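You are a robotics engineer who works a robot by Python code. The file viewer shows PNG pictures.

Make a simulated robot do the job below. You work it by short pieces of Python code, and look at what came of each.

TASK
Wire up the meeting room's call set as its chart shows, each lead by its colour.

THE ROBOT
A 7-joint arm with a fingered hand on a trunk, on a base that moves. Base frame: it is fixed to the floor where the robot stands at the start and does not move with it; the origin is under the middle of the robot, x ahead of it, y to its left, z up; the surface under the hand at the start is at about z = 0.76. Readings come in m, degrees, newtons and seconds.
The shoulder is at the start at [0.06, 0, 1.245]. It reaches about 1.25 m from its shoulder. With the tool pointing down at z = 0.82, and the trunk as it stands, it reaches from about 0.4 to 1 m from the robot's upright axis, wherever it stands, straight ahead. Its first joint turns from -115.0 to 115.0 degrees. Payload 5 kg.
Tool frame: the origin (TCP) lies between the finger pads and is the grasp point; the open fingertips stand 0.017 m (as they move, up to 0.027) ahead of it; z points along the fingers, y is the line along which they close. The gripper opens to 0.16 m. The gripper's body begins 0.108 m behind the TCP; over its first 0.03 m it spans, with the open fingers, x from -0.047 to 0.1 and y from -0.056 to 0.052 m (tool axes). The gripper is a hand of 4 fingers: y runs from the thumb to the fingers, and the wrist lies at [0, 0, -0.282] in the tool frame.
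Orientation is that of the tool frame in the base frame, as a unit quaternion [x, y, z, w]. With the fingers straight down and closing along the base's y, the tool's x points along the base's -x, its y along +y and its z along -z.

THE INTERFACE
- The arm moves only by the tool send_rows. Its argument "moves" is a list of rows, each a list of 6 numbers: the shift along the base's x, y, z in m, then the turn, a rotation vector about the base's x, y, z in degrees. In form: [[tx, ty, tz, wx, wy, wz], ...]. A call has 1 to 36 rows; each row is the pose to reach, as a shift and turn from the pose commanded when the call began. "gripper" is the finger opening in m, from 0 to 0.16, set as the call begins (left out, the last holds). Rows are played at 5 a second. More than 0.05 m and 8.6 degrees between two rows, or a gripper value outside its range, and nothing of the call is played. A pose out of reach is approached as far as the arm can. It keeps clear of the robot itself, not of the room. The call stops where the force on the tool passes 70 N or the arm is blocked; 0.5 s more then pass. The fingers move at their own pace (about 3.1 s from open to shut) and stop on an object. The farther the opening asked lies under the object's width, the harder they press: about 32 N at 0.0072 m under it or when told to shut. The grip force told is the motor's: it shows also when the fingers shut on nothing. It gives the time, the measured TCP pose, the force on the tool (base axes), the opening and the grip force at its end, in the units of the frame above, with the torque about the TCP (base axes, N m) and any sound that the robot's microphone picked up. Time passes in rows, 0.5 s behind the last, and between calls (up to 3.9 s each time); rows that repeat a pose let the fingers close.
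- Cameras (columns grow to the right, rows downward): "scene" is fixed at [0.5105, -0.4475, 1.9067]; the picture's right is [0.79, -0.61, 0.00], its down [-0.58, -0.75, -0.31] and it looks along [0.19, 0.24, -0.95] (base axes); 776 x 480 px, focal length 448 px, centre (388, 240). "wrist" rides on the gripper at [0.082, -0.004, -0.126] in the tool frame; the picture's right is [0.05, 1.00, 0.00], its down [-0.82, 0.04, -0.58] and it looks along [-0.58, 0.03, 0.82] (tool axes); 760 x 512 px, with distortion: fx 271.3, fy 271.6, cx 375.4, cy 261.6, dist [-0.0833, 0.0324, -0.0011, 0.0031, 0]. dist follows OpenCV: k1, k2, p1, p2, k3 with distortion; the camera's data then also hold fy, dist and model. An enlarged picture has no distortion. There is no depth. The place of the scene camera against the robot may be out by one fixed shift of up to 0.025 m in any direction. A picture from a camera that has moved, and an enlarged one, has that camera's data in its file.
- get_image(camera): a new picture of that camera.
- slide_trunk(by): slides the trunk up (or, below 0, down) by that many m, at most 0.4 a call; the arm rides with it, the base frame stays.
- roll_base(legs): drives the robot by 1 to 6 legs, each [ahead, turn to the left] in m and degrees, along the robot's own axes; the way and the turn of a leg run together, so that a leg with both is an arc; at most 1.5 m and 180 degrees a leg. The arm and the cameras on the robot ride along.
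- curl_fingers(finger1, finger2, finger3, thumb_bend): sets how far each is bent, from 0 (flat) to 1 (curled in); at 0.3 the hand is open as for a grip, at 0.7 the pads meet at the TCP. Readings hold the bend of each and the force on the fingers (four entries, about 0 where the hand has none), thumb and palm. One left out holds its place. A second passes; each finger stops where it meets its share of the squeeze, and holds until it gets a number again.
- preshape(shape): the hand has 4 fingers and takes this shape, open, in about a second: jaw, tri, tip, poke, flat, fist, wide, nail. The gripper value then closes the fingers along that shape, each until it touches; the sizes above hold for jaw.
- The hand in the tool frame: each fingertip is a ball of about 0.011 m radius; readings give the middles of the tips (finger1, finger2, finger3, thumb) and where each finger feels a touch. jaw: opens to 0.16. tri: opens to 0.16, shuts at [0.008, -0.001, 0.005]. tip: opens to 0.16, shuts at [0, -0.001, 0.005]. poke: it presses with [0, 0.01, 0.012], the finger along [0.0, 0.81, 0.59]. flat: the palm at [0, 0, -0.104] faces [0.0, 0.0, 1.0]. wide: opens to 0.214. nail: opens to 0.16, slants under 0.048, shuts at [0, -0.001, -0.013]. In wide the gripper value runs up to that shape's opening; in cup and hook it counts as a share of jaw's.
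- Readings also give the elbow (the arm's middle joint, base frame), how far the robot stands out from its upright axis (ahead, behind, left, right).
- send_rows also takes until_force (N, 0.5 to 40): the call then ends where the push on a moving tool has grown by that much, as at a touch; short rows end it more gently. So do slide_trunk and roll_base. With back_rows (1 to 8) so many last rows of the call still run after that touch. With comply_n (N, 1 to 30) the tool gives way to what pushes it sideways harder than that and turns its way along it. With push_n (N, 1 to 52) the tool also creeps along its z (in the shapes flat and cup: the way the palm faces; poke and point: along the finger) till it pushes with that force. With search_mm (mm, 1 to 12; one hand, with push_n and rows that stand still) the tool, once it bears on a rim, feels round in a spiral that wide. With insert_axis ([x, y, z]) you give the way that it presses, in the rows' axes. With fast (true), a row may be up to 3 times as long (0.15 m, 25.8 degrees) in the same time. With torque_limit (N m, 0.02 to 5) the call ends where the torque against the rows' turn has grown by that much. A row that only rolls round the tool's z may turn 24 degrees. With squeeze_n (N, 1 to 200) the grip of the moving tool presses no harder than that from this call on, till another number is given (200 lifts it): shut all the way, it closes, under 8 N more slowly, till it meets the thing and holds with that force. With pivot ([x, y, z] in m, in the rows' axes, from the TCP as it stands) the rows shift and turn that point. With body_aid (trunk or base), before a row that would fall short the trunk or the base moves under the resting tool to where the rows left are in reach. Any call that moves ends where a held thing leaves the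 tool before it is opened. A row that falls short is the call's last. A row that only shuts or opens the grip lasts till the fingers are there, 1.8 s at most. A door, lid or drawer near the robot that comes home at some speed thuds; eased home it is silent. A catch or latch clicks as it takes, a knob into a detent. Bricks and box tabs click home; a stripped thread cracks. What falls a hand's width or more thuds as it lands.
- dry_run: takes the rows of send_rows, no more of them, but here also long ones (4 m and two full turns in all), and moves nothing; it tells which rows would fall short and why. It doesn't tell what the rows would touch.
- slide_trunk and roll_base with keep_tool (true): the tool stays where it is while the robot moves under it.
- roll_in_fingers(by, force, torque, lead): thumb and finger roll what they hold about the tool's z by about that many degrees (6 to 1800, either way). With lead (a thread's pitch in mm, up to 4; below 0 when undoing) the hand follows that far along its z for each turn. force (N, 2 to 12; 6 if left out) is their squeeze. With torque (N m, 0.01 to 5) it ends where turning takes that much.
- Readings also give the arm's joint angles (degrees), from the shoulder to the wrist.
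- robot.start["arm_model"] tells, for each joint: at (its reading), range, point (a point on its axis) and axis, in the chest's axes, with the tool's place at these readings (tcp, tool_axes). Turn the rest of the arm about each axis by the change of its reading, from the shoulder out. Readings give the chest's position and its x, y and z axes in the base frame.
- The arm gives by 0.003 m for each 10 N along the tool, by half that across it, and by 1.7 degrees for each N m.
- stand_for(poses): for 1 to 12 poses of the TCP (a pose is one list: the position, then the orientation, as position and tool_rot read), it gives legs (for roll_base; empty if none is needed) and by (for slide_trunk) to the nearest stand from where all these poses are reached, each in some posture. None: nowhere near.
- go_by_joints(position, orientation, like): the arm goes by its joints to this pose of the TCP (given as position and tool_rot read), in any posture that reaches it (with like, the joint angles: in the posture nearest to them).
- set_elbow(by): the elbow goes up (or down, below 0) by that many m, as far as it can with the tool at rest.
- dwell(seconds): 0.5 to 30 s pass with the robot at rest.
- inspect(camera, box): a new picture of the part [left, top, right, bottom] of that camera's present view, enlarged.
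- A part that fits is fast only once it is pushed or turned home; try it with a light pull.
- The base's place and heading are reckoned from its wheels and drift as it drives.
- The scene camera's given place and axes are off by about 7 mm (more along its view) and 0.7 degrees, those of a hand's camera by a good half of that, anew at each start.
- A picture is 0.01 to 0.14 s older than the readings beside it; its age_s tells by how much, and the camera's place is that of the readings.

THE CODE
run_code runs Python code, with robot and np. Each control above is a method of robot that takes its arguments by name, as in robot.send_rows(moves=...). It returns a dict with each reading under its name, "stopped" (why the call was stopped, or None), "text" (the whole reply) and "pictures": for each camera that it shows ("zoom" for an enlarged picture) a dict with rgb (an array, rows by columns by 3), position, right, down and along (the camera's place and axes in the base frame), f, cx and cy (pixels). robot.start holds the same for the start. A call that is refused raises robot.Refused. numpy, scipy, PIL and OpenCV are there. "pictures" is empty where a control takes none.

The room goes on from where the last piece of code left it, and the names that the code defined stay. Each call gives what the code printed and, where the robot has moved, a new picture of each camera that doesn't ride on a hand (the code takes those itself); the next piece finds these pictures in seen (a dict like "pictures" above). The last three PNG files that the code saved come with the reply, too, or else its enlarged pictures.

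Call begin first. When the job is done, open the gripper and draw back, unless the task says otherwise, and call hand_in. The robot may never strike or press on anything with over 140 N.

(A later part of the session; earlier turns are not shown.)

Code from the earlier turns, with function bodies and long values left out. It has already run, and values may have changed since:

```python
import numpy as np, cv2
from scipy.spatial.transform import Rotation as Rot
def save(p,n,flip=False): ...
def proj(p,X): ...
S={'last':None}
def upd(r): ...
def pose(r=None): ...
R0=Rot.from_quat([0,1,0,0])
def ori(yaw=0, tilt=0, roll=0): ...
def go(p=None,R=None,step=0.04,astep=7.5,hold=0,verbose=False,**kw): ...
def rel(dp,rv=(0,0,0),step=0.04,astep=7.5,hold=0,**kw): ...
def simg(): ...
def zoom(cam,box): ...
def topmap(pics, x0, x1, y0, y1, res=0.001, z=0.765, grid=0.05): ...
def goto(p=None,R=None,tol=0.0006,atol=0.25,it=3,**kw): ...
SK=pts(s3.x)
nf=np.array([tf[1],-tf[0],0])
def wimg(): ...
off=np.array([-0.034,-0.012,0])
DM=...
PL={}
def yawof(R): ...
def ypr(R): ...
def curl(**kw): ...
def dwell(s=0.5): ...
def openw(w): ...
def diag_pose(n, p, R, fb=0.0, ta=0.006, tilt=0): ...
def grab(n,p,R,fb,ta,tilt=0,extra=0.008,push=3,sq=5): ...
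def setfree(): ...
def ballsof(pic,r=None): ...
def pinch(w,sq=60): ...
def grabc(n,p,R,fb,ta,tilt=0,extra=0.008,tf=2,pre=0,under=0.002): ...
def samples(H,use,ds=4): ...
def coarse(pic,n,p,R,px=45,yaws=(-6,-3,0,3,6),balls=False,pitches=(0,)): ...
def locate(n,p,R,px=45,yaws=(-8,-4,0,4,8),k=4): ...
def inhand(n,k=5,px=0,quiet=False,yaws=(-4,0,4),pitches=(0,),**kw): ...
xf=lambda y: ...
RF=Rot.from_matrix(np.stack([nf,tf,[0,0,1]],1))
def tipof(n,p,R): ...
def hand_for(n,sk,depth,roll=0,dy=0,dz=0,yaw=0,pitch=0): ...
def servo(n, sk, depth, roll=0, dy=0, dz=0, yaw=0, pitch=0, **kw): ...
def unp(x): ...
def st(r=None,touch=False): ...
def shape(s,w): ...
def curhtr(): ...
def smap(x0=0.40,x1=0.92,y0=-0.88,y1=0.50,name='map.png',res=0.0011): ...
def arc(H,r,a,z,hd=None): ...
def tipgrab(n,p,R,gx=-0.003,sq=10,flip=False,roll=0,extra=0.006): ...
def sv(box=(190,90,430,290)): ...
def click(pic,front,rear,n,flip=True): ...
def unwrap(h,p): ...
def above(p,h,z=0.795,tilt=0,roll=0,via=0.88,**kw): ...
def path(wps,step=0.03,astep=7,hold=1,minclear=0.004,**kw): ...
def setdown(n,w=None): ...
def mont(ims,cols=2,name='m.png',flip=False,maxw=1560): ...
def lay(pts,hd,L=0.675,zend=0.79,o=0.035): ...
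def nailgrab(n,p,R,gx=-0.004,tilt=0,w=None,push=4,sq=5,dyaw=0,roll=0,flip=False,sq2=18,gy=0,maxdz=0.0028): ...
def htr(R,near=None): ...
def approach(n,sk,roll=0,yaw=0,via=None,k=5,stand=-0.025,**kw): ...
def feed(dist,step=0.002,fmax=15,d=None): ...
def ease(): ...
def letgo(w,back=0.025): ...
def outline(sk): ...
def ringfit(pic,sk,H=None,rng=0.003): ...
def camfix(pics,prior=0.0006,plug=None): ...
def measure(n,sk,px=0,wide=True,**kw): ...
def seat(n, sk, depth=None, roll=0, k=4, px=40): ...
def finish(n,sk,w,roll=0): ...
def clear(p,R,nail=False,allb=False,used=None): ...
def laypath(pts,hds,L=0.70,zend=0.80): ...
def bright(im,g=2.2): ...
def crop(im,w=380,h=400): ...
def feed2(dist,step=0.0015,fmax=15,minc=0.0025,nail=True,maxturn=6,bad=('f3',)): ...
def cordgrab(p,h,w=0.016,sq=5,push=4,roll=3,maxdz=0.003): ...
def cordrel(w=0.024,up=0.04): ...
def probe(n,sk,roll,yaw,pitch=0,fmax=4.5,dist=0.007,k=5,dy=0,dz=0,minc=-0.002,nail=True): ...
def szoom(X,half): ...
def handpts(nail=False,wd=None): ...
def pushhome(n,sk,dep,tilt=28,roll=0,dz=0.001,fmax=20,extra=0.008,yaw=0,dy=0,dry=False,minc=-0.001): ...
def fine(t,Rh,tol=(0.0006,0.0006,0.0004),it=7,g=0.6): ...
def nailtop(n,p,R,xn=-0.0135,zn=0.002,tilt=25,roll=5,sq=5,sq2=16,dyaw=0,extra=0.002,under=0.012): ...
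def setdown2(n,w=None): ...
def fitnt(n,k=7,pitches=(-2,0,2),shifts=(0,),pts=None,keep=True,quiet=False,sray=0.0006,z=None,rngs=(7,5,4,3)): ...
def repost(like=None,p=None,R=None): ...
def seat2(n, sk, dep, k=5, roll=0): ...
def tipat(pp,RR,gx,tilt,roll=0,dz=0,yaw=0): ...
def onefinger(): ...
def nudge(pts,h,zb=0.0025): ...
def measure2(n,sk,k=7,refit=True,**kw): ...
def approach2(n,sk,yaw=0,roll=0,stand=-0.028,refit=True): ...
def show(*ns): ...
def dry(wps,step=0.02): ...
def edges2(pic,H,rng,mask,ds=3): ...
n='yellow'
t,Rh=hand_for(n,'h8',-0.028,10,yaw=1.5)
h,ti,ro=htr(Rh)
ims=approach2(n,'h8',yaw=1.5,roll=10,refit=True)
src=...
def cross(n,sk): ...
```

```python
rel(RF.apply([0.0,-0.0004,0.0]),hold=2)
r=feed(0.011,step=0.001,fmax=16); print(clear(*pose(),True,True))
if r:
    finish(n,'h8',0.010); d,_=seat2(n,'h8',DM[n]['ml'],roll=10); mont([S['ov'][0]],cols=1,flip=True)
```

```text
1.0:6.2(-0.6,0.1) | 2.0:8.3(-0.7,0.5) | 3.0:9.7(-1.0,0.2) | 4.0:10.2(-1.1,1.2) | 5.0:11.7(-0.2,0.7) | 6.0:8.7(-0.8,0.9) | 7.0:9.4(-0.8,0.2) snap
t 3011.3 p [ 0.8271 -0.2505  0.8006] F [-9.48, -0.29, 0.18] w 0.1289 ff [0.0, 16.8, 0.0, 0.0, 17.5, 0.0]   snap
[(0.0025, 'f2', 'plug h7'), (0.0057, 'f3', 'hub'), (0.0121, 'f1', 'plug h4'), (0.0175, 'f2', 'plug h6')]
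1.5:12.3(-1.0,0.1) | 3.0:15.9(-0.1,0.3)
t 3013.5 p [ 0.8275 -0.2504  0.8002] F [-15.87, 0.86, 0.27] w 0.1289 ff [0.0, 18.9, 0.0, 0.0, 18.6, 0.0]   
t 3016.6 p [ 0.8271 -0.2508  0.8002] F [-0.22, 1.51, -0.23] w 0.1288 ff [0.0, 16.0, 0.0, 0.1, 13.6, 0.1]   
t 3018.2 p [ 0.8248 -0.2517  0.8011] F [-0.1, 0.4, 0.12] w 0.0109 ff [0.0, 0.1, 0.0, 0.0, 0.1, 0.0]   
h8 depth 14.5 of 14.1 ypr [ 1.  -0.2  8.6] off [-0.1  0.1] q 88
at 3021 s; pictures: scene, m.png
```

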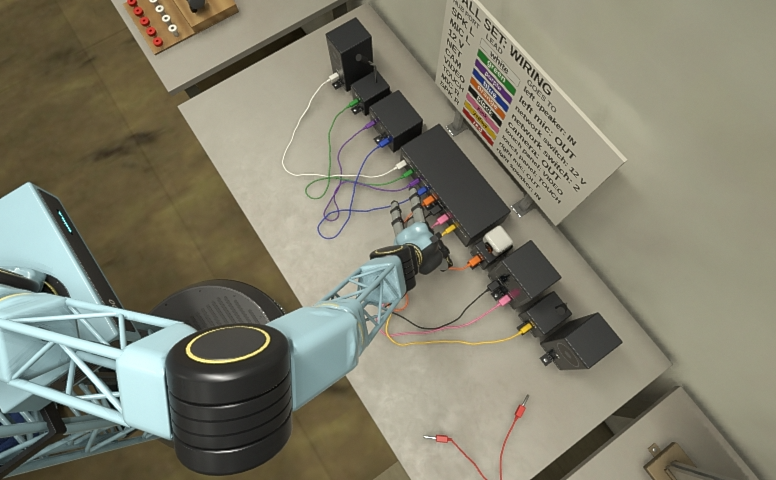

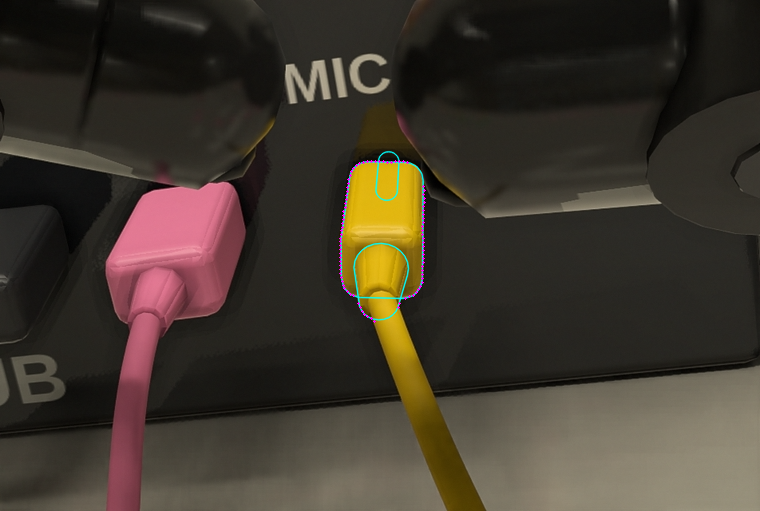

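```python
c,h,t,ro=curhtr(); n='red'; p,R=PL['red'][0]
path([(c+[-0.05,0,0.07],h,28,3),([0.64,-0.45,0.93],-10,10,0),([0.58,-0.68,0.95],-40,0,0)],gripper=0.026); print(S['last']['joint angles'])
w=wimg(); save(w['rgb'][::-1,::-1],'w.png'); save(topmap([w],0.38,0.88,-1.05,-0.45,res=0.0007),'left.png')
```

```text
[54.3, 61.2, 2.8, 64.3, -2.6, 55.2, -101.7]
at 3025 s; pictures: scene, w.png, left.png
```

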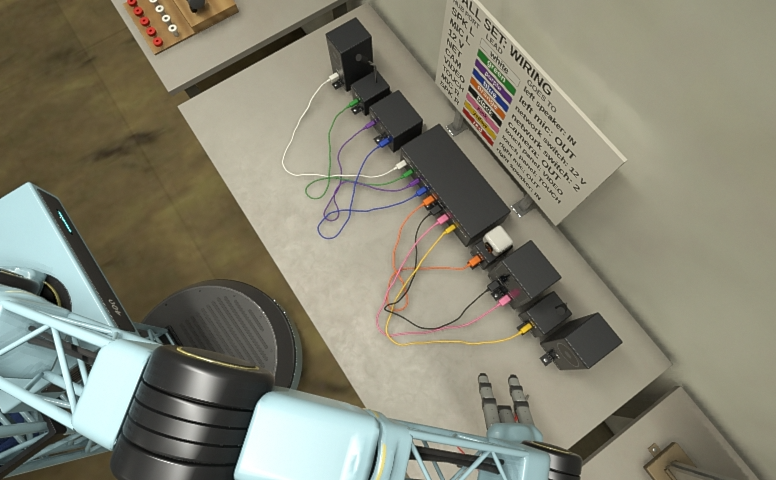

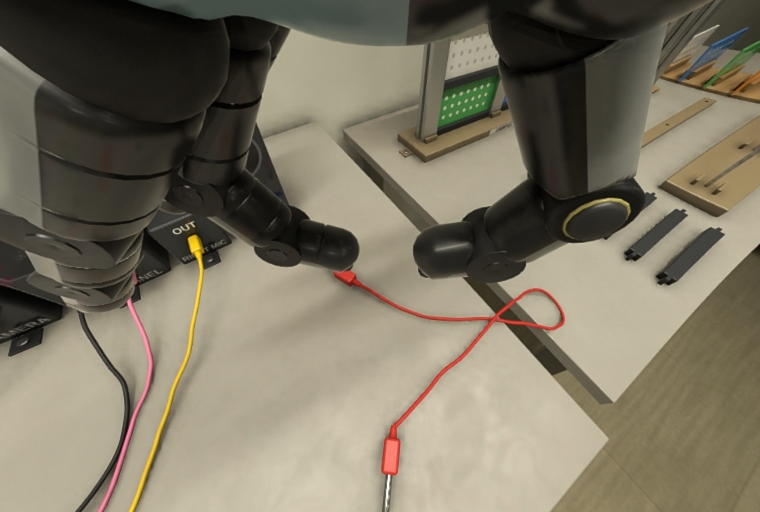

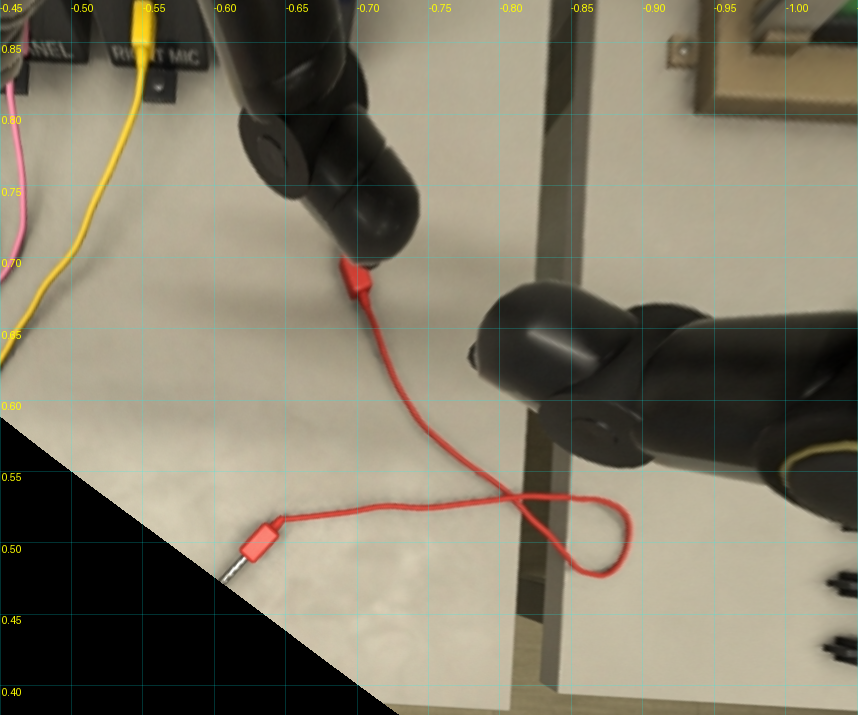

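```python
print(dry([([0.66,-0.69,0.88],10,10,3),([0.675,-0.70,0.81],20,20,6.5),([0.675,-0.70,0.77],20,35,6.5)]))
path([([0.66,-0.69,0.88],5,5,2),([0.68,-0.70,0.81],15,8,3)],step=0.02); dwell(); print(S['last']['joint angles'])
p,R=locate(n,p,R,px=60,k=3.5); w=wimg(); mont([crop(S['lov'],380,500),w['rgb']],flip=True)
```

```text
every row is in reach
fingertips at the last pose, as now bent (base frame): [[0.603, -0.593, 0.779], [0.662, -0.68, 0.783], [0.651, -0.581, 0.813], [0.677, -0.726, 0.779]]
[55.9, 85.8, 18.5, 32.2, -11.1, 62.3, -154.1]
located [ 0.6862 -0.6976  0.7684] 19.5
at 3029 s; pictures: scene, m.png
```

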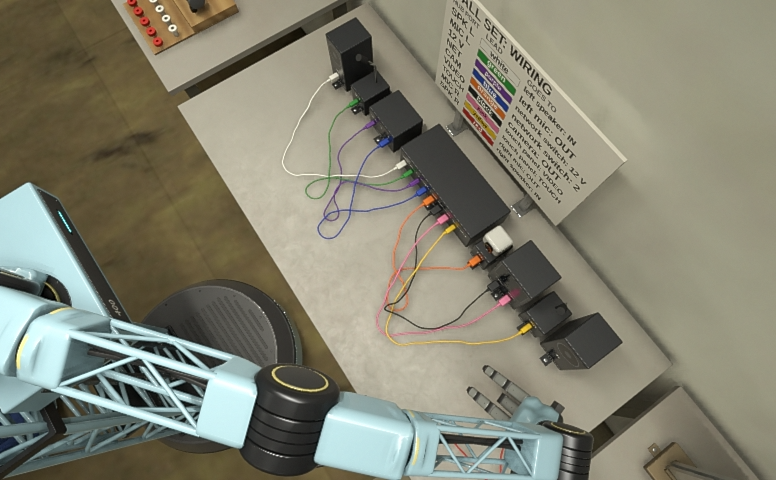

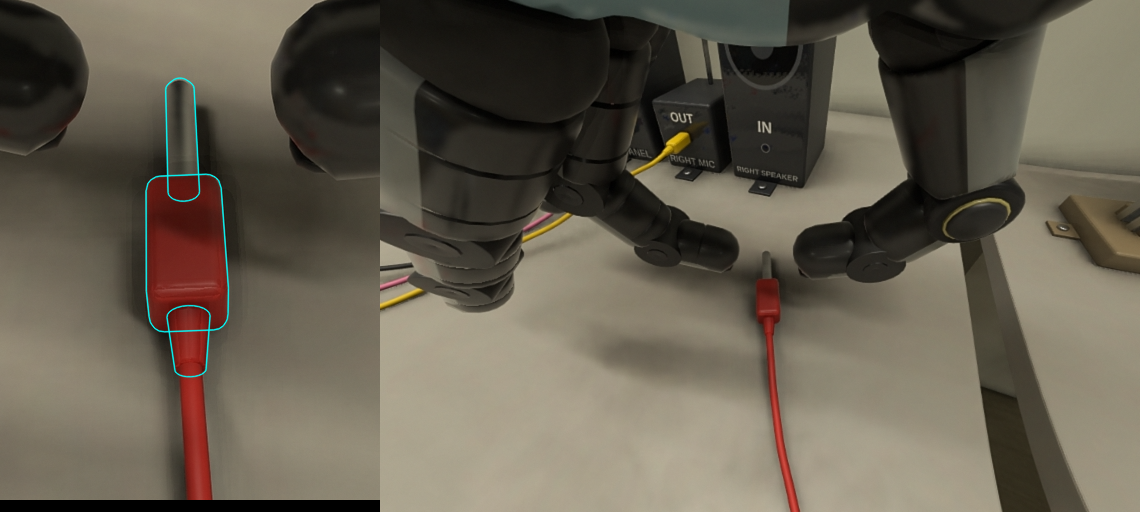

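```python
pu=p.copy()
path([(np.r_[p[:2]-[0.005,0.002],0.808],yawof(R),35,6.5)],step=0.012,astep=5); dwell(); print(S['last']['joint angles'],S['last']['elbow'])
p,R=locate(n,p,R,k=4); mont([bright(crop(S['lov'],380,500),1.1)],flip=True); print(pu)
print(dry([([0.674,-0.702,0.768],19.5,35,6.5),([0.69,-0.68,0.81],0,35,3),([0.74,-0.647,0.81],0,35,3),([0.803,-0.65,0.80],0,35,3)]))
```

```text
[69.8, 91.2, 40.5, 35.8, -6.3, 58.4, -172.4] [0.2567, -0.4571, 1.2243]
located [ 0.6875 -0.6977  0.7684] 19.5
[ 0.6862 -0.6976  0.7684]
every row is in reach
fingertips at the last pose, as now bent (base frame): [[0.769, -0.526, 0.801], [0.796, -0.627, 0.811], [0.819, -0.528, 0.835], [0.795, -0.676, 0.811]]
at 3031 s; pictures: scene, m.png
```

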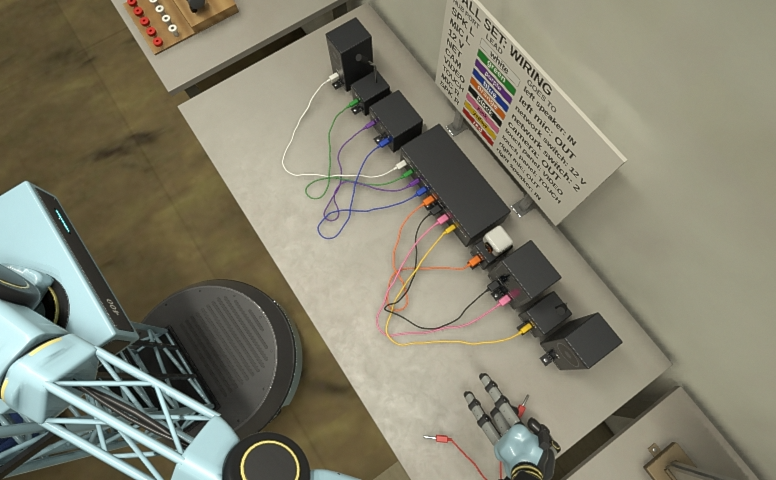

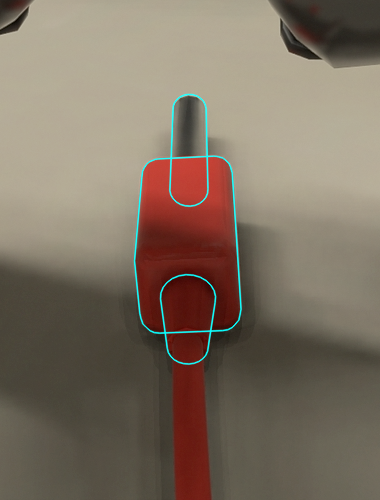

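```python
r=upd(robot.set_elbow(by=-0.04)); print(r['joint angles'],r['elbow'],r['stopped']); dwell()
p,R=locate(n,p,R,k=4)
nailtop(n,p,R,xn=-0.0135,zn=0.002,tilt=35,roll=6.5); print(S['last']['joint angles'])
rel([0,0,0.012],step=0.005,hold=2); curl(finger1=0,finger3=0)
S['ih']=(S['ih'][0]+[0,0,0.0006],S['ih'][1]); S['qray']=S['ih'][0].copy(); pp,RR=fitnt(n,k=6,pitches=(-3,0,3,6),shifts=(-0.0007,0,0.0007),rngs=(12,7,5,4,3)); print(pp,ypr(RR))
mont([bright(crop(S['ov'][0],420,500),1.4),bright(crop(S['z']['rgb'],420,500),1.4)],flip=True)
for dep in (-0.028,-0.004,DM[n]['ml']):
    t,Rh=hand_for(n,'spkR',dep); print(dep,np.round(htr(Rh),1),clear(t,Rh,True,True))
```

```text
[74.6, 97.9, 66.9, 35.6, -37.7, 61.7, -163.0] [0.2262, -0.4617, 1.1835] None
located [ 0.6875 -0.6978  0.7684] 19.5
t 3043.1 p [ 0.6752 -0.7005  0.7697] F [-0.3, 0.24, 0.41] w 0.0168 ff [0.1, 0.1, 0.0, 0.1, 0.1, 0.0] None  
err [-0.5  0.2  1.2]
planned [-9.6 -1.7  8.1] [ 0.  35.  -6.2]
t 3045.1 p [ 0.6743 -0.7005  0.7712] F [-0.34, 0.51, 1.15] w 0.0077 ff [3.3, 3.7, 0.0, 0.1, 3.6, 0.0] [[0.0343, 0.1086, 0.0038], [-0.0046, 0.0058, -0.0026], None, [-0.002, -0.0081, -0.003]]  
t 3048.2 p [ 0.6753 -0.6997  0.782 ] F [-0.05, 0.36, -0.3] w 0.1246 ff [0.1, 6.0, 0.1, 0.1, 6.1, 0.1] [None, [-0.0035, 0.0066, -0.0026], None, [-0.0032, -0.0078, -0.0021]]  
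[[0.0006, 0.0135, -0.0125], [0.0003, -0.0167, -0.0123]]
[73.6, 100.0, 66.3, 32.5, -36.6, 61.7, -165.9]
nt [-9.  -0.6  8.9] rel [ 0.6 36.2  1. ] n {'rel': 5, 'body': 97, 'metal': 25} q 0.94 pri [ 0.1 -0.9 -0.5]
[ 0.6873 -0.6959  0.793 ] [20.  1.  7.]
-0.028 [-3.8 36.2 -0.6] [(0.0372, 'f3', 'plug micR'), (0.0455, 'f3', 'plug tpT'), (0.056, 'f3', 'micR'), (0.0563, 'f3', 'tp')]
-0.004 [-3.8 36.2 -0.6] [(0.0289, 'f3', 'plug micR'), (0.032, 'f3', 'micR'), (0.0325, 'f3', 'tp'), (0.0364, 'f3', 'plug tpT')]
0.029795 [-3.8 36.2 -0.6] [(-0.0018, 'f3', 'micR'), (0.0001, 'f3', 'tp'), (0.018, 'f1', 'plug micR'), (0.0214, 'thn', 'spkR')]
at 3050 s; pictures: scene, m.png
```

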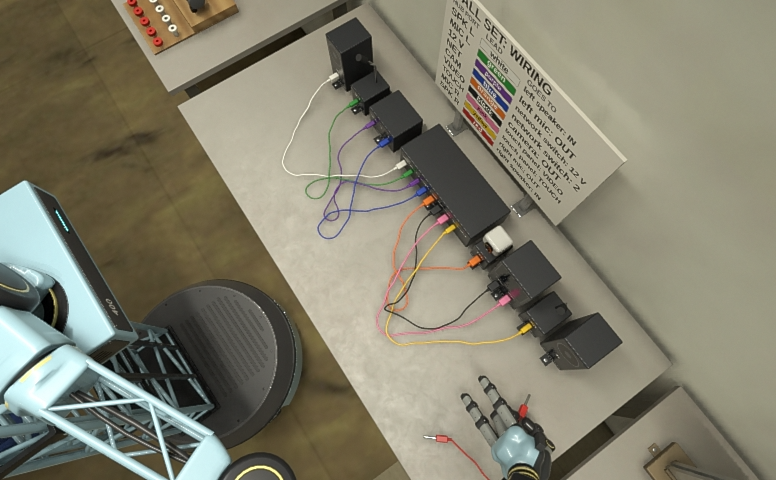

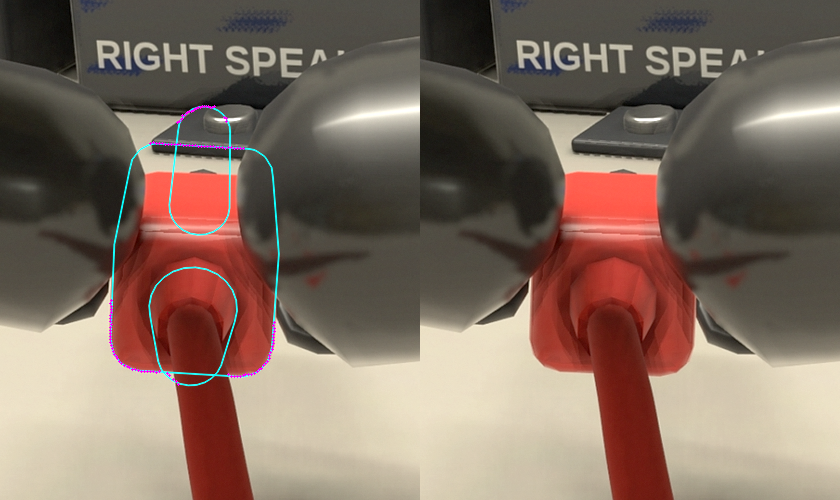

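```python
st(touch=True)
q,Q=S['ih']; Qn=R0.inv()*Rot.from_euler('ZYX',[0,43,-3],degrees=True); c=np.array([-0.003,-0.001,-0.0022]); S['ih']=(c+Qn.apply(Q.inv().apply(q-c)),Qn); S['qray']=S['ih'][0].copy()
pp,RR=fitnt(n,k=6,pitches=(-2,0,2),shifts=(-0.0007,0,0.0007),rngs=(7,5,4,3),sray=0.001); print(pp,ypr(RR))
mont([bright(crop(S['ov'][0],420,500),1.4),bright(crop(S['z']['rgb'],420,500),1.4)],flip=True)
```

```text
t 3050.2 p [ 0.6751 -0.7     0.7947] F [-0.15, -0.07, -0.34] w 0.1319 ff [0.1, 5.9, 0.1, 0.0, 6.0, 0.1] [None, [-0.0043, 0.0074, -0.0019], None, [-0.003, -0.0077, -0.0018]]  
nt [-7.8 -0.8  9.3] rel [-0.8 44.8 -1.1] n {'rel': 0, 'body': 99, 'metal': 7} q 0.96 pri [-0.1 -1.2 -0.4]
[ 0.6865 -0.6962  0.7919] [20.   9.8  5.9]
at 3050 s; pictures: m.png
```

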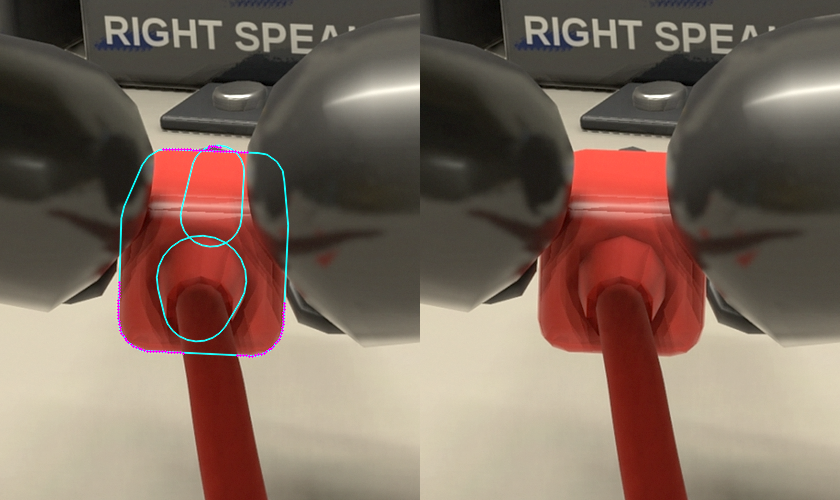

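```python
c=pose()[0]; rel([0,0,0.7705-c[2]],step=0.004,hold=2); st()
rel([0,0,0],gripper=float(DM[n]['W']+0.006),squeeze_n=20,hold=3); rel([0,0,0.035],step=0.01,hold=1); dwell()
p,R=locate(n,p,R,k=4); mont([bright(crop(S['lov'],380,500),1.1)],flip=True)
src='''
def nailtop2(n,p,R,xn=-0.0125,zn=0.0015,tilt=35,roll=6.5,sq=5,sq2=16,dyaw=0,extra=0.002):
    D=DM[n]; Rh=ori(yawof(R)+dyaw,tilt,roll); t=p+R.apply([xn,0,zn])-Rh.apply([0,-0.001,-0.0025])
    c=clear(t,Rh,True); assert c[0]>0.002,c
    goto(t+[0,0,0.015],Rh,it=1,gripper=float(D['W']+extra),squeeze_n=20,step=0.015,hold=1)
    go(t+[0,0,0.001],Rh,step=0.004,hold=3); e=fine(t,Rh); st(touch=True); print('err',(-e*1000).round(1))
    if np.linalg.norm(S['last']['mean force'])>2.5:
        rel([0,0,0.02],step=0.01); raise RuntimeError('touched early')
    p1,R1=pose(); S['ih']=(R1.inv().apply(p-p1),R1.inv()*R); print('planned',(S['ih'][0]*1000).round(1),ypr(R0*S['ih'][1]))
    rel([0,0,0],gripper=float(max(0,D['W']-0.012)),squeeze_n=sq,hold=4); st(touch=True)
    rel([0,0,0],gripper=0.0,squeeze_n=sq2,hold=3); st(touch=True)
    curl(finger1=0,finger3=0); st(touch=True)
    rel([0,0,0.014],step=0.004,hold=1); st(touch=True); print(S['last']['fingertips'][1::2])
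    if min(S['last']['finger forces'][1],S['last']['finger forces'][4])<0.8: raise RuntimeError('nothing held')
'''
open('h50.py','w').write(src); exec(src)
```

```text
t 3052.1 p [ 0.6747 -0.7003  0.7697] F [0.03, -0.39, 0.31] w 0.132 ff [0.1, 6.4, 0.0, 0.1, 6.2, 0.0]   
located [ 0.6871 -0.6978  0.7684] 21.8
at 3056 s; pictures: scene, m.png
```

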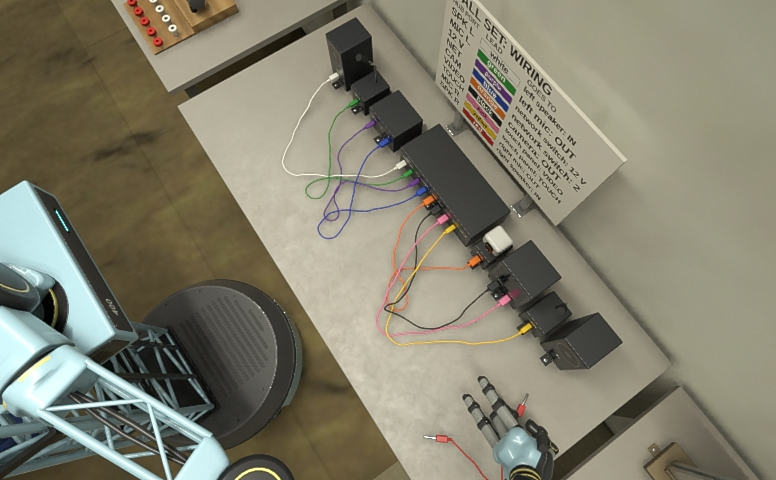

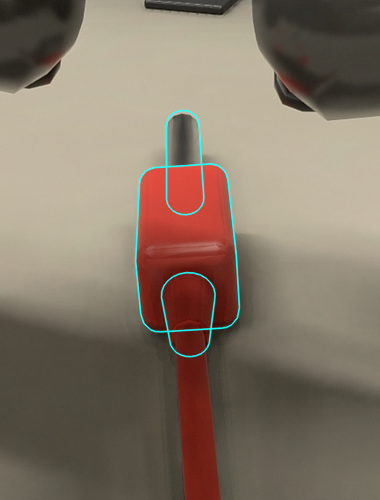

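```python
nailtop2(n,p,R,xn=-0.0135,zn=0.0012); print(S['last']['joint angles'])
rel([0,0,0.01],step=0.005,hold=2)
S['ih']=(S['ih'][0]+[0,0,0.0006],S['ih'][1]); S['qray']=S['ih'][0].copy(); S['wt2']=[0.15,1.6,1.6]; S['thr']=3
pp,RR=fitnt(n,k=6,pitches=(0,3,6,9),shifts=(-0.0007,0,0.0007),rngs=(12,7,5,4,3),sray=0.001); print(pp,ypr(RR))
mont([bright(crop(S['ov'][0],420,500),1.4),bright(crop(S['z']['rgb'],420,500),1.4)],flip=True)
for ro in (0,10,18):
    t,Rh=hand_for(n,'spkR',DM[n]['ml'],ro); print(ro,np.round(htr(Rh),1),clear(t,Rh,True,True))
```

```text
t 3065.5 p [ 0.6764 -0.7028  0.7671] F [0.26, -0.21, -0.46] w 0.0154 ff [0.1, 0.0, 0.0, 0.0, 0.0, 0.1] None  
err [ 1.  -1.7 -0.6]
planned [-10.4   0.8   5.7] [-0.1 34.7 -6.5]
t 3067.5 p [ 0.6737 -0.7004  0.7691] F [-0.4, 0.54, 1.22] w 0.0066 ff [3.4, 4.4, 0.1, 0.0, 4.5, 0.0] [[0.0349, 0.1095, 0.0034], [-0.0048, 0.0071, -0.0014], None, [-0.0029, -0.0086, -0.0023]]  
t 3068.5 p [ 0.6733 -0.7002  0.7696] F [-1.28, 1.59, 3.94] w 0.0057 ff [3.9, 13.6, 0.0, 0.0, 13.5, 0.0] [[0.035, 0.1087, 0.0034], [-0.0046, 0.0056, -0.002], None, [-0.0039, -0.0084, -0.0028]]  
t 3069.5 p [ 0.6755 -0.7017  0.7677] F [-0.4, 0.64, 1.88] w 0.1254 ff [0.0, 14.3, 0.0, 0.0, 13.9, 0.0] [None, [-0.0047, 0.0059, -0.0021], None, [-0.0039, -0.01, -0.0015]]  
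t 3070.7 p [ 0.6766 -0.702   0.7814] F [-0.5, 1.2, -0.7] w 0.1249 ff [0.1, 13.6, 0.0, 0.0, 13.7, 0.0] [None, [-0.0052, 0.0061, -0.0027], None, [-0.0037, -0.009, -0.0026]]  
[[0.0004, 0.014, -0.0122], [0.0002, -0.0177, -0.014]]
[71.3, 101.1, 68.1, 27.1, -37.6, 65.6, -169.0]
nt [-11.6  -0.9   5.7] rel [-0.4 36.5 -0.8] n {'rel': 0, 'body': 101, 'metal': 2} q 0.96 pri [ 0.5 -1.2  0.2]
[ 0.6888 -0.6978  0.7937] [21.7  1.8  5.7]
0 [-3.  36.5  0.5] [(0.0002, 'f3', 'micR'), (0.0019, 'f3', 'tp'), (0.0185, 'f1', 'plug micR'), (0.0215, 'thn', 'spkR')]
10 [-3.  36.5 10.5] [(0.0042, 'f3', 'micR'), (0.0062, 'f3', 'tp'), (0.0215, 'thn', 'spkR'), (0.024, 'f1', 'plug micR')]
18 [-3.  36.6 18.5] [(0.0129, 'f3', 'tp'), (0.0175, 'f3', 'micR'), (0.0215, 'thn', 'spkR'), (0.0321, 'f1', 'plug micR')]
at 3072 s; pictures: scene, m.png
```

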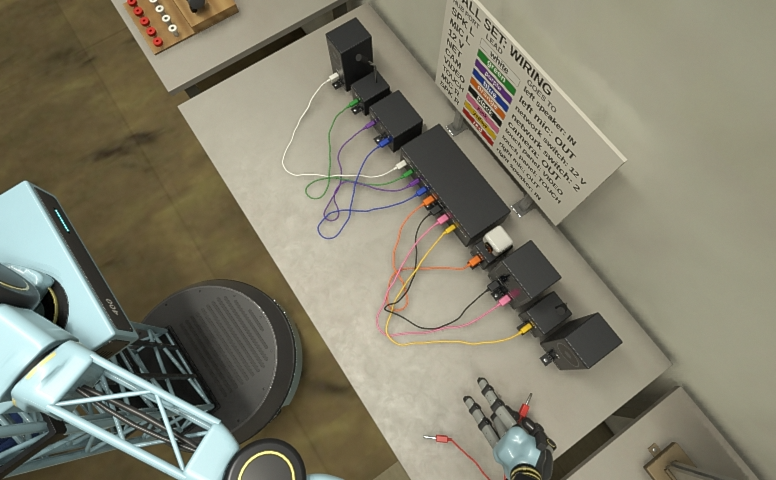

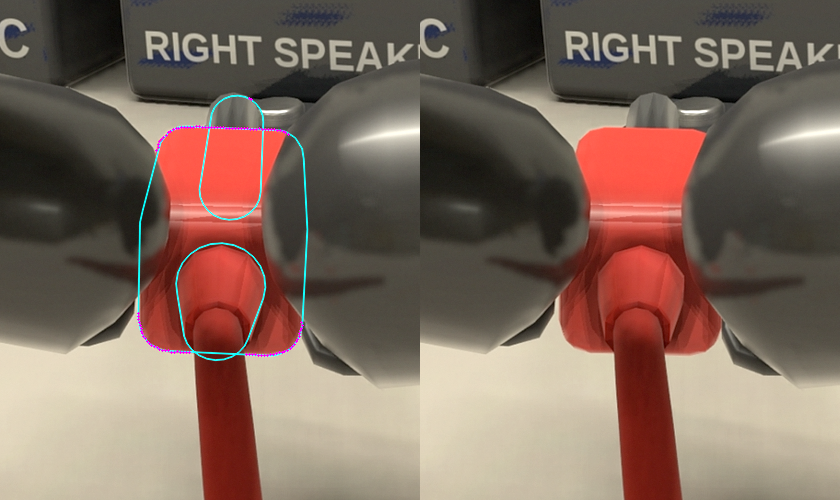

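```python
S['qray']=S['ih'][0].copy(); S['wt2']=[0.6,1.5,1.5]; S['thr']=2
for ro in (10,14):
    W_=[]
    for dep in (-0.045,-0.02,DM[n]['ml']+0.008):
        t,Rh=hand_for(n,'spkR',dep,ro); W_.append((t,)+tuple(htr(Rh)))
    print(ro,dry(W_)[:300],clear(*hand_for(n,'spkR',DM[n]['ml'],ro),True,True))
```

```text
10 every row is in reach
fingertips at the last pose, as now bent (base frame): [[0.787, -0.528, 0.812], [0.805, -0.637, 0.811], [0.835, -0.537, 0.847], [0.802, -0.667, 0.806]] [(0.0042, 'f3', 'micR'), (0.0062, 'f3', 'tp'), (0.0215, 'thn', 'spkR'), (0.024, 'f1', 'plug micR')]
14 every row is in reach
fingertips at the last pose, as now bent (base frame): [[0.787, -0.529, 0.821], [0.804, -0.637, 0.812], [0.835, -0.541, 0.855], [0.802, -0.668, 0.805]] [(0.0092, 'f3', 'tp'), (0.0105, 'f3', 'micR'), (0.0215, 'thn', 'spkR'), (0.0277, 'f1', 'plug micR')]
at 3072 s; pictures: scene
```

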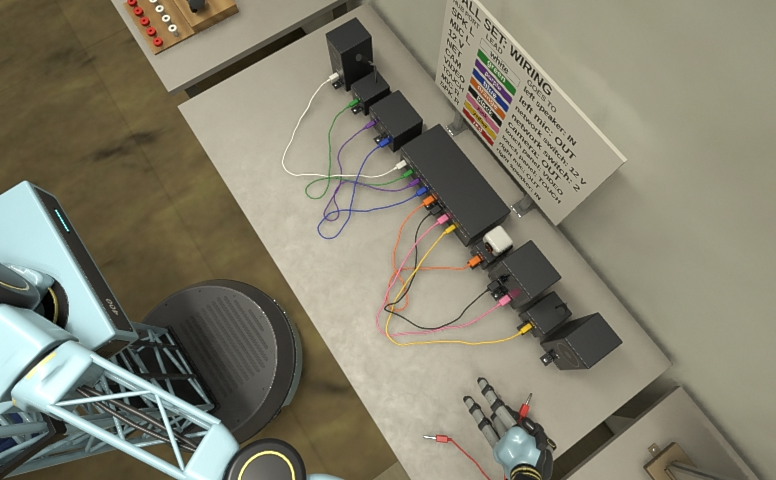

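```python
t,Rh=hand_for(n,'spkR',-0.028,12); h,ti,ro=htr(Rh); print(t,h,ti,ro)
path([([0.70,-0.665,0.81],h+5,ti,ro)],step=0.012,astep=4); print(S['last']['joint angles'])
ims=approach2(n,'spkR',roll=12,refit=True); mont(ims,cols=3,flip=True); print(S['last']['joint angles'],clear(*pose(),True,True))
```

```text
[ 0.7452 -0.6448  0.7989] -3.012894503644434 36.553064035264455 12.541456331947701
[80.1, 94.3, 62.6, 53.4, -36.3, 45.1, -140.2]
t 3075.8 p [ 0.7449 -0.6431  0.7986] F [0.17, -0.22, -0.4] w 0.1249 ff [0.0, 13.5, 0.0, 0.0, 13.6, 0.0]   
tip [-28.1   1.3  -0.1] ypr [ 0.3 -0.3 13. ] ih [-11.6  -0.9   5.9] [ 0.4 36.5  0.5] cam [-0.1 -0.2 -0.2] ['spkR'] q 160 0.95
tip [-13.2  -0.3   0.8] ypr [ 0.   0.  11.7] ih [-11.6  -0.9   5.9] [ 0.4 36.4  0.5] cam [0.1 0.4 0.2] ['spkR'] q 161 0.92
tip [-5.9 -0.5 -0.6] ypr [ 0.1 -0.1 12.2] ih [-11.6  -0.9   5.9] [ 0.4 36.5  0.5] cam [0.  0.1 0. ] ['spkR'] q 158 0.93
t 3078.5 p [ 0.7669 -0.6472  0.7976] F [-0.21, 0.19, 0.0] w 0.1249 ff [0.1, 13.5, 0.0, 0.0, 13.6, 0.0]   
[73.7, 94.3, 59.8, 51.1, -36.2, 38.2, -132.3] [(0.0368, 'f3', 'micR'), (0.0379, 'f3', 'tp'), (0.0408, 'f3', 'plug micR'), (0.0572, 'f3', 'plug tpT')]
at 3079 s; pictures: scene, m.png
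```

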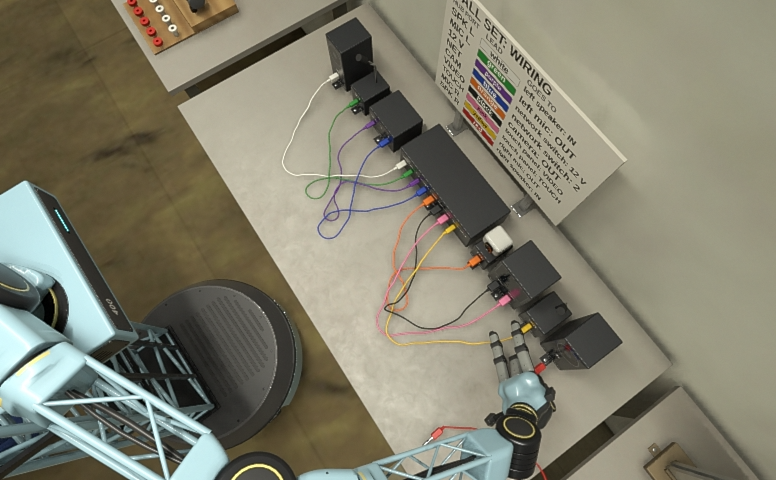

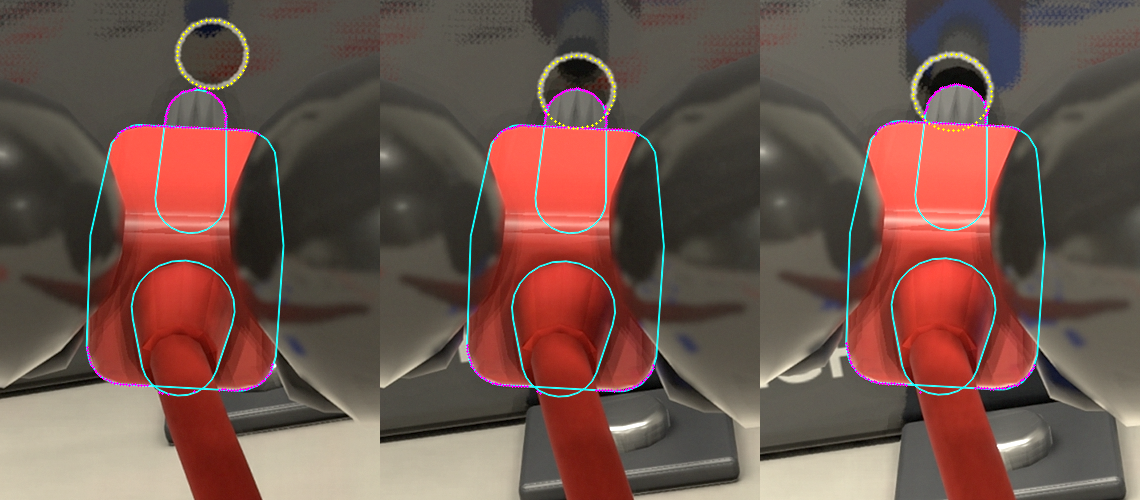

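```python
rel(RF.apply([0.003,0.0003,0.0004]),hold=3)
e=cross(n,'spkR')
if abs(e[1])<0.0011 and abs(e[2])<0.0011:
    rel(RF.apply([0,-e[1]*0.6,-e[2]*0.6]),hold=2)
    r=feed(0.02,step=0.002,fmax=7.5)
```

```text
tip [-2.2 -0.1  0.6] ypr [ 0.1 -0.1 12.2] ih [-11.6  -0.9   5.9] [ 0.4 36.5  0.6] cam [0.1 0.1 0.2] ['spkR'] q 160 0.97
2.0:-0.2(0.2,0.0) | 4.0:0.0(-0.4,0.1) | 6.0:0.3(-0.1,-0.0) | 8.0:0.0(0.3,0.0) | 10.0:0.9(0.3,0.2) | 12.0:3.2(-0.3,0.4) | 14.0:2.9(0.2,0.2) | 16.0:2.6(-0.2,-0.5) | 18.0:3.5(-0.4,0.2) | 20.0:5.3(-0.1,1.0)
t 3091.3 p [ 0.7902 -0.6481  0.7986] F [-5.26, 0.17, 1.01] w 0.1261 ff [0.1, 14.7, 0.0, 0.0, 14.8, 0.1]
at 3091 s; pictures: scene, m.png
```

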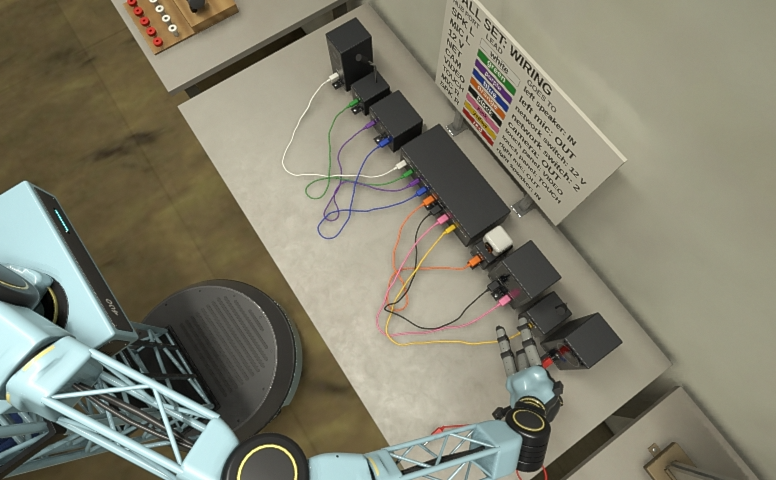

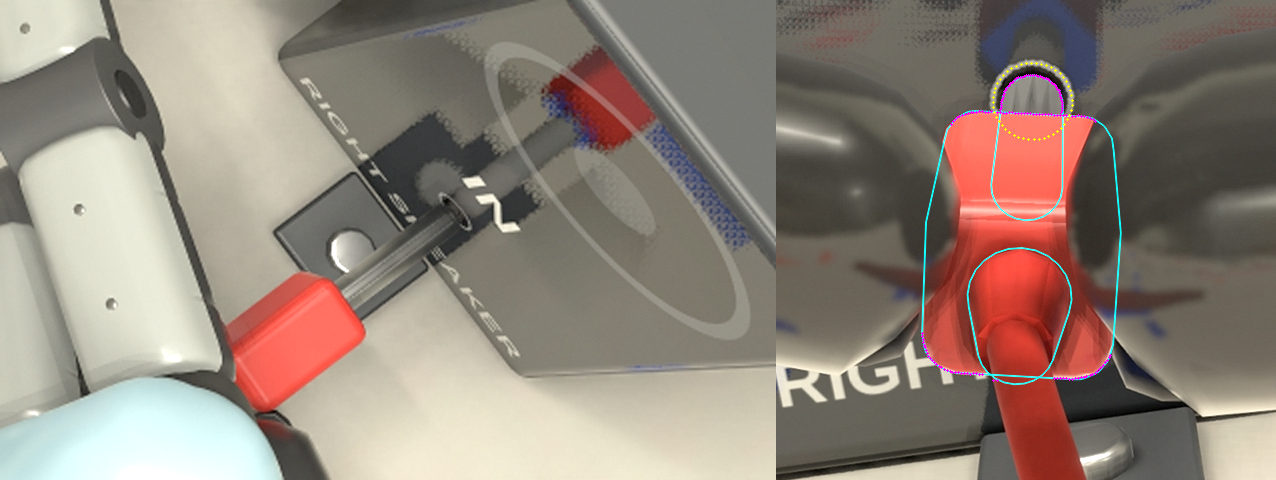

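```python
r=feed(0.0195,step=0.0015,fmax=16); print(clear(*pose(),True,True))
if r:
    finish(n,'spkR',0.013); d,_=seat2(n,'spkR',DM[n]['ml'],roll=12); mont([S['ov'][0]],cols=1,flip=True)
```

```text
1.5:6.2(1.0,1.0) | 3.0:8.5(-0.1,0.1) | 4.5:6.4(-0.8,0.4) | 6.0:8.7(0.3,0.2) | 7.5:8.3(-0.1,0.6) | 9.0:8.5(0.7,1.1) | 10.5:9.2(1.4,1.0) | 12.0:8.9(1.2,1.0) | 13.5:10.1(1.1,0.1) | 15.0:9.5(1.4,1.4) | 16.5:9.7(1.1,0.5) snap
t 3103.4 p [ 0.8054 -0.6489  0.8001] F [-9.58, 1.7, 0.51] w 0.1262 ff [0.1, 15.6, 0.0, 0.1, 16.1, 0.1]   snap
[(0.0052, 'f3', 'micR'), (0.0058, 'f3', 'tp'), (0.019, 'thn', 'spkR'), (0.024, 'f1', 'plug micR')]
1.5:11.5(1.3,1.1) | 3.0:15.9(2.2,-0.6)
t 3105.6 p [ 0.806  -0.6484  0.7996] F [-15.79, 3.09, -0.59] w 0.1262 ff [0.0, 18.3, 0.0, 0.0, 17.7, 0.1]   
t 3108.7 p [ 0.8049 -0.6484  0.7997] F [0.34, -1.63, 1.89] w 0.1262 ff [0.1, 13.7, 0.1, 0.1, 16.5, 0.0]   
t 3110.3 p [ 0.8045 -0.6484  0.7976] F [-0.6, -0.8, 1.0] w 0.0131 ff [0.1, 0.0, 0.1, 0.1, 0.2, 0.0]   
spkR depth 30.9 of 29.8 ypr [-0.1 -1.3 10.1] off [0.  0.2] q 88
at 3113 s; pictures: scene, m.png
```

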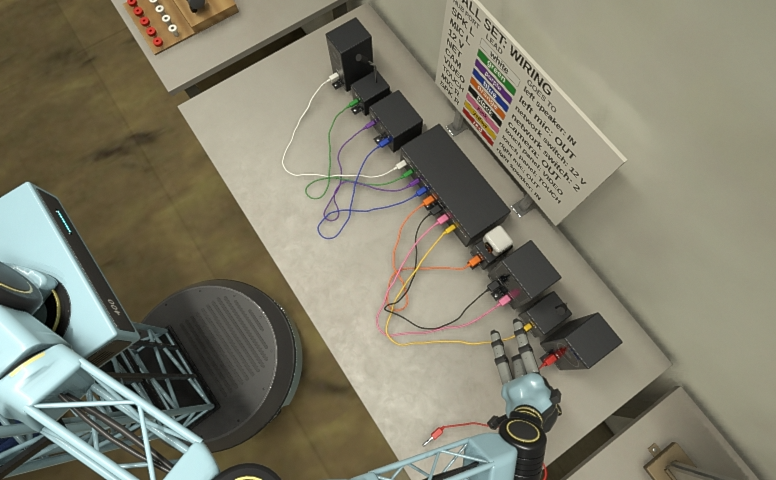

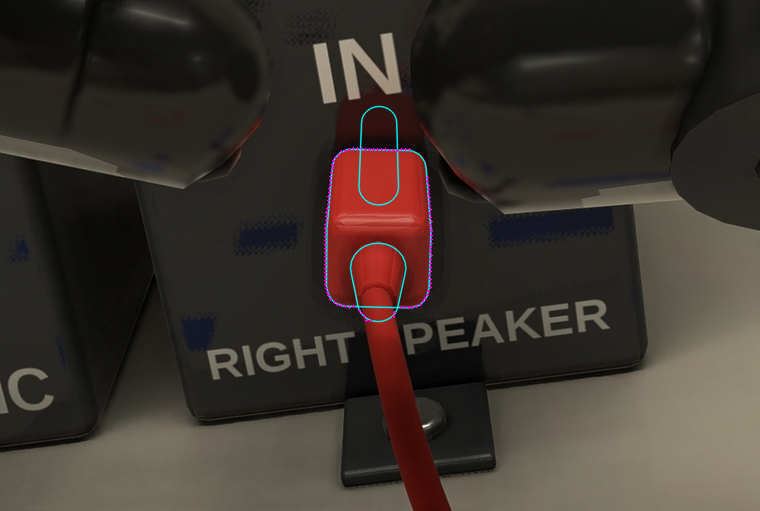

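```python
c,h,t,ro=curhtr()
path([(c+[-0.06,0,0.08],h,28,5),([0.56,-0.63,0.93],-5,0,0)],gripper=0.026); print(S['last']['joint angles'])
w=wimg(); save(w['rgb'][::-1,::-1],'w.png'); m=topmap([w],0.38,0.88,-0.95,-0.40,res=0.0007); save(m,'left.png')
```

```text
[74.0, 64.5, 39.9, 76.6, -45.0, 55.2, -109.6]
at 3115 s; pictures: scene, w.png, left.png
```

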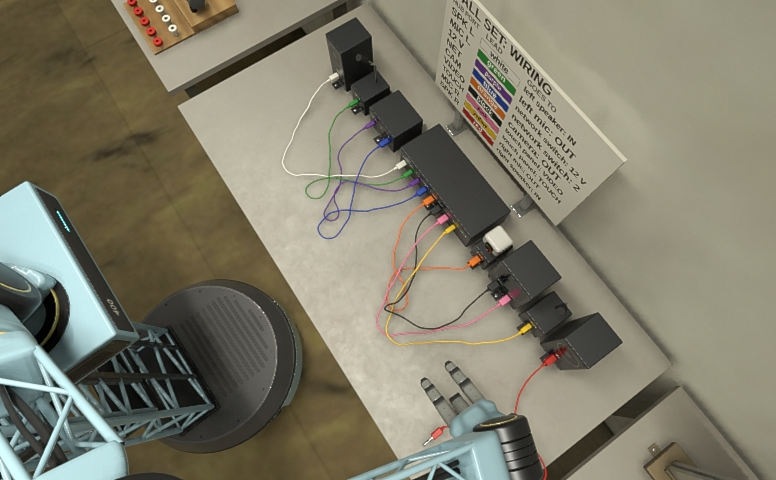

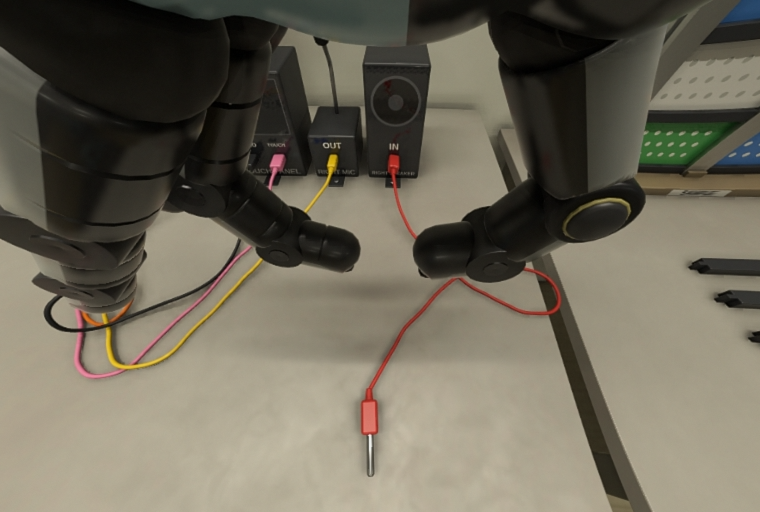

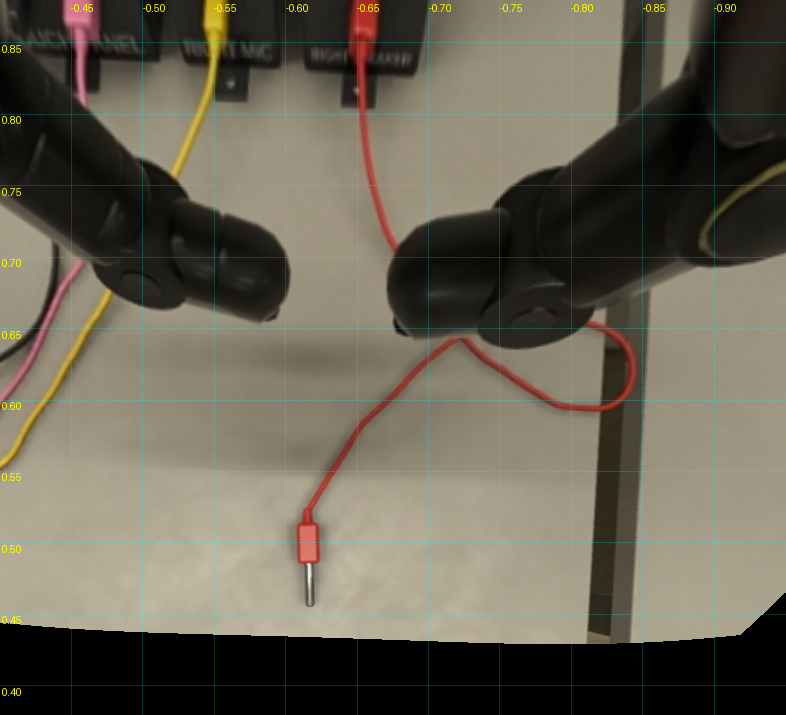

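```python
p,R=click(w,(370,432),(370,402),n,flip=True); print(p,yawof(R))
above(p,yawof(R)-180 if yawof(R)>0 else yawof(R)+180,z=0.80,gripper=0.026); print(S['last']['joint angles'],curhtr())
p,R=locate(n,p,R,px=60,k=3.5); ims=[crop(S['lov'],380,500)]
nailgrab(n,p,R,gx=0.001,roll=2.5,flip=True)
pp,RR=inhand(n,k=4,px=25); ims.append(crop(S['ov'][0],380,500)); mont(ims,flip=True)
```

```text
[ 0.4993 -0.6166  0.7684] -179.78281824591883
[76.7, 70.7, 34.7, 83.1, -51.8, 42.9, -110.9] (array([ 0.4957, -0.6149,  0.7994]), np.float64(0.11470611204379476), np.float64(0.11470611204379476), np.float64(0.11447670020213568))
located [ 0.4995 -0.6151  0.7684] -178.5
t 3123.3 p [ 0.4983 -0.6153  0.7594] F [-0.5, -0.8, 1.3] w 0.0226 ff [0.1, 0.0, 0.0, 0.0, 1.3, 0.0] [None, None, None, [-0.0001, -0.0244, -0.0024]] STOP stopped in row 18: the force on the tool changed by as much  
touch dz -0.0005
t 3126.1 p [ 0.4985 -0.6132  0.7599] F [-0.25, 2.56, 5.25] w 0.0111 ff [2.4, 3.9, 3.1, 0.0, 4.0, 0.0] [[0.0302, 0.1071, 0.0072], [0.0, 0.0061, -0.0116], [-0.0304, 0.1055, 0.0068], [0.0002, -0.0083, -0.0147]]  
t 3129.0 p [ 0.4996 -0.6136  0.7719] F [0.12, -0.13, -0.04] w 0.1273 ff [0.0, 15.3, 0.0, 0.1, 15.3, 0.0] [None, [-0.0003, 0.0072, -0.0121], None, [-0.0005, -0.008, -0.0136]]  
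in hand [-0.8 -0.6 -9.8] rel [-179.7   -0.3    4.2] world [ 0.501  -0.6152  0.7813] [-178.1   -0.3    1.6] q 143 0.97
at 3129 s; pictures: scene, m.png
```

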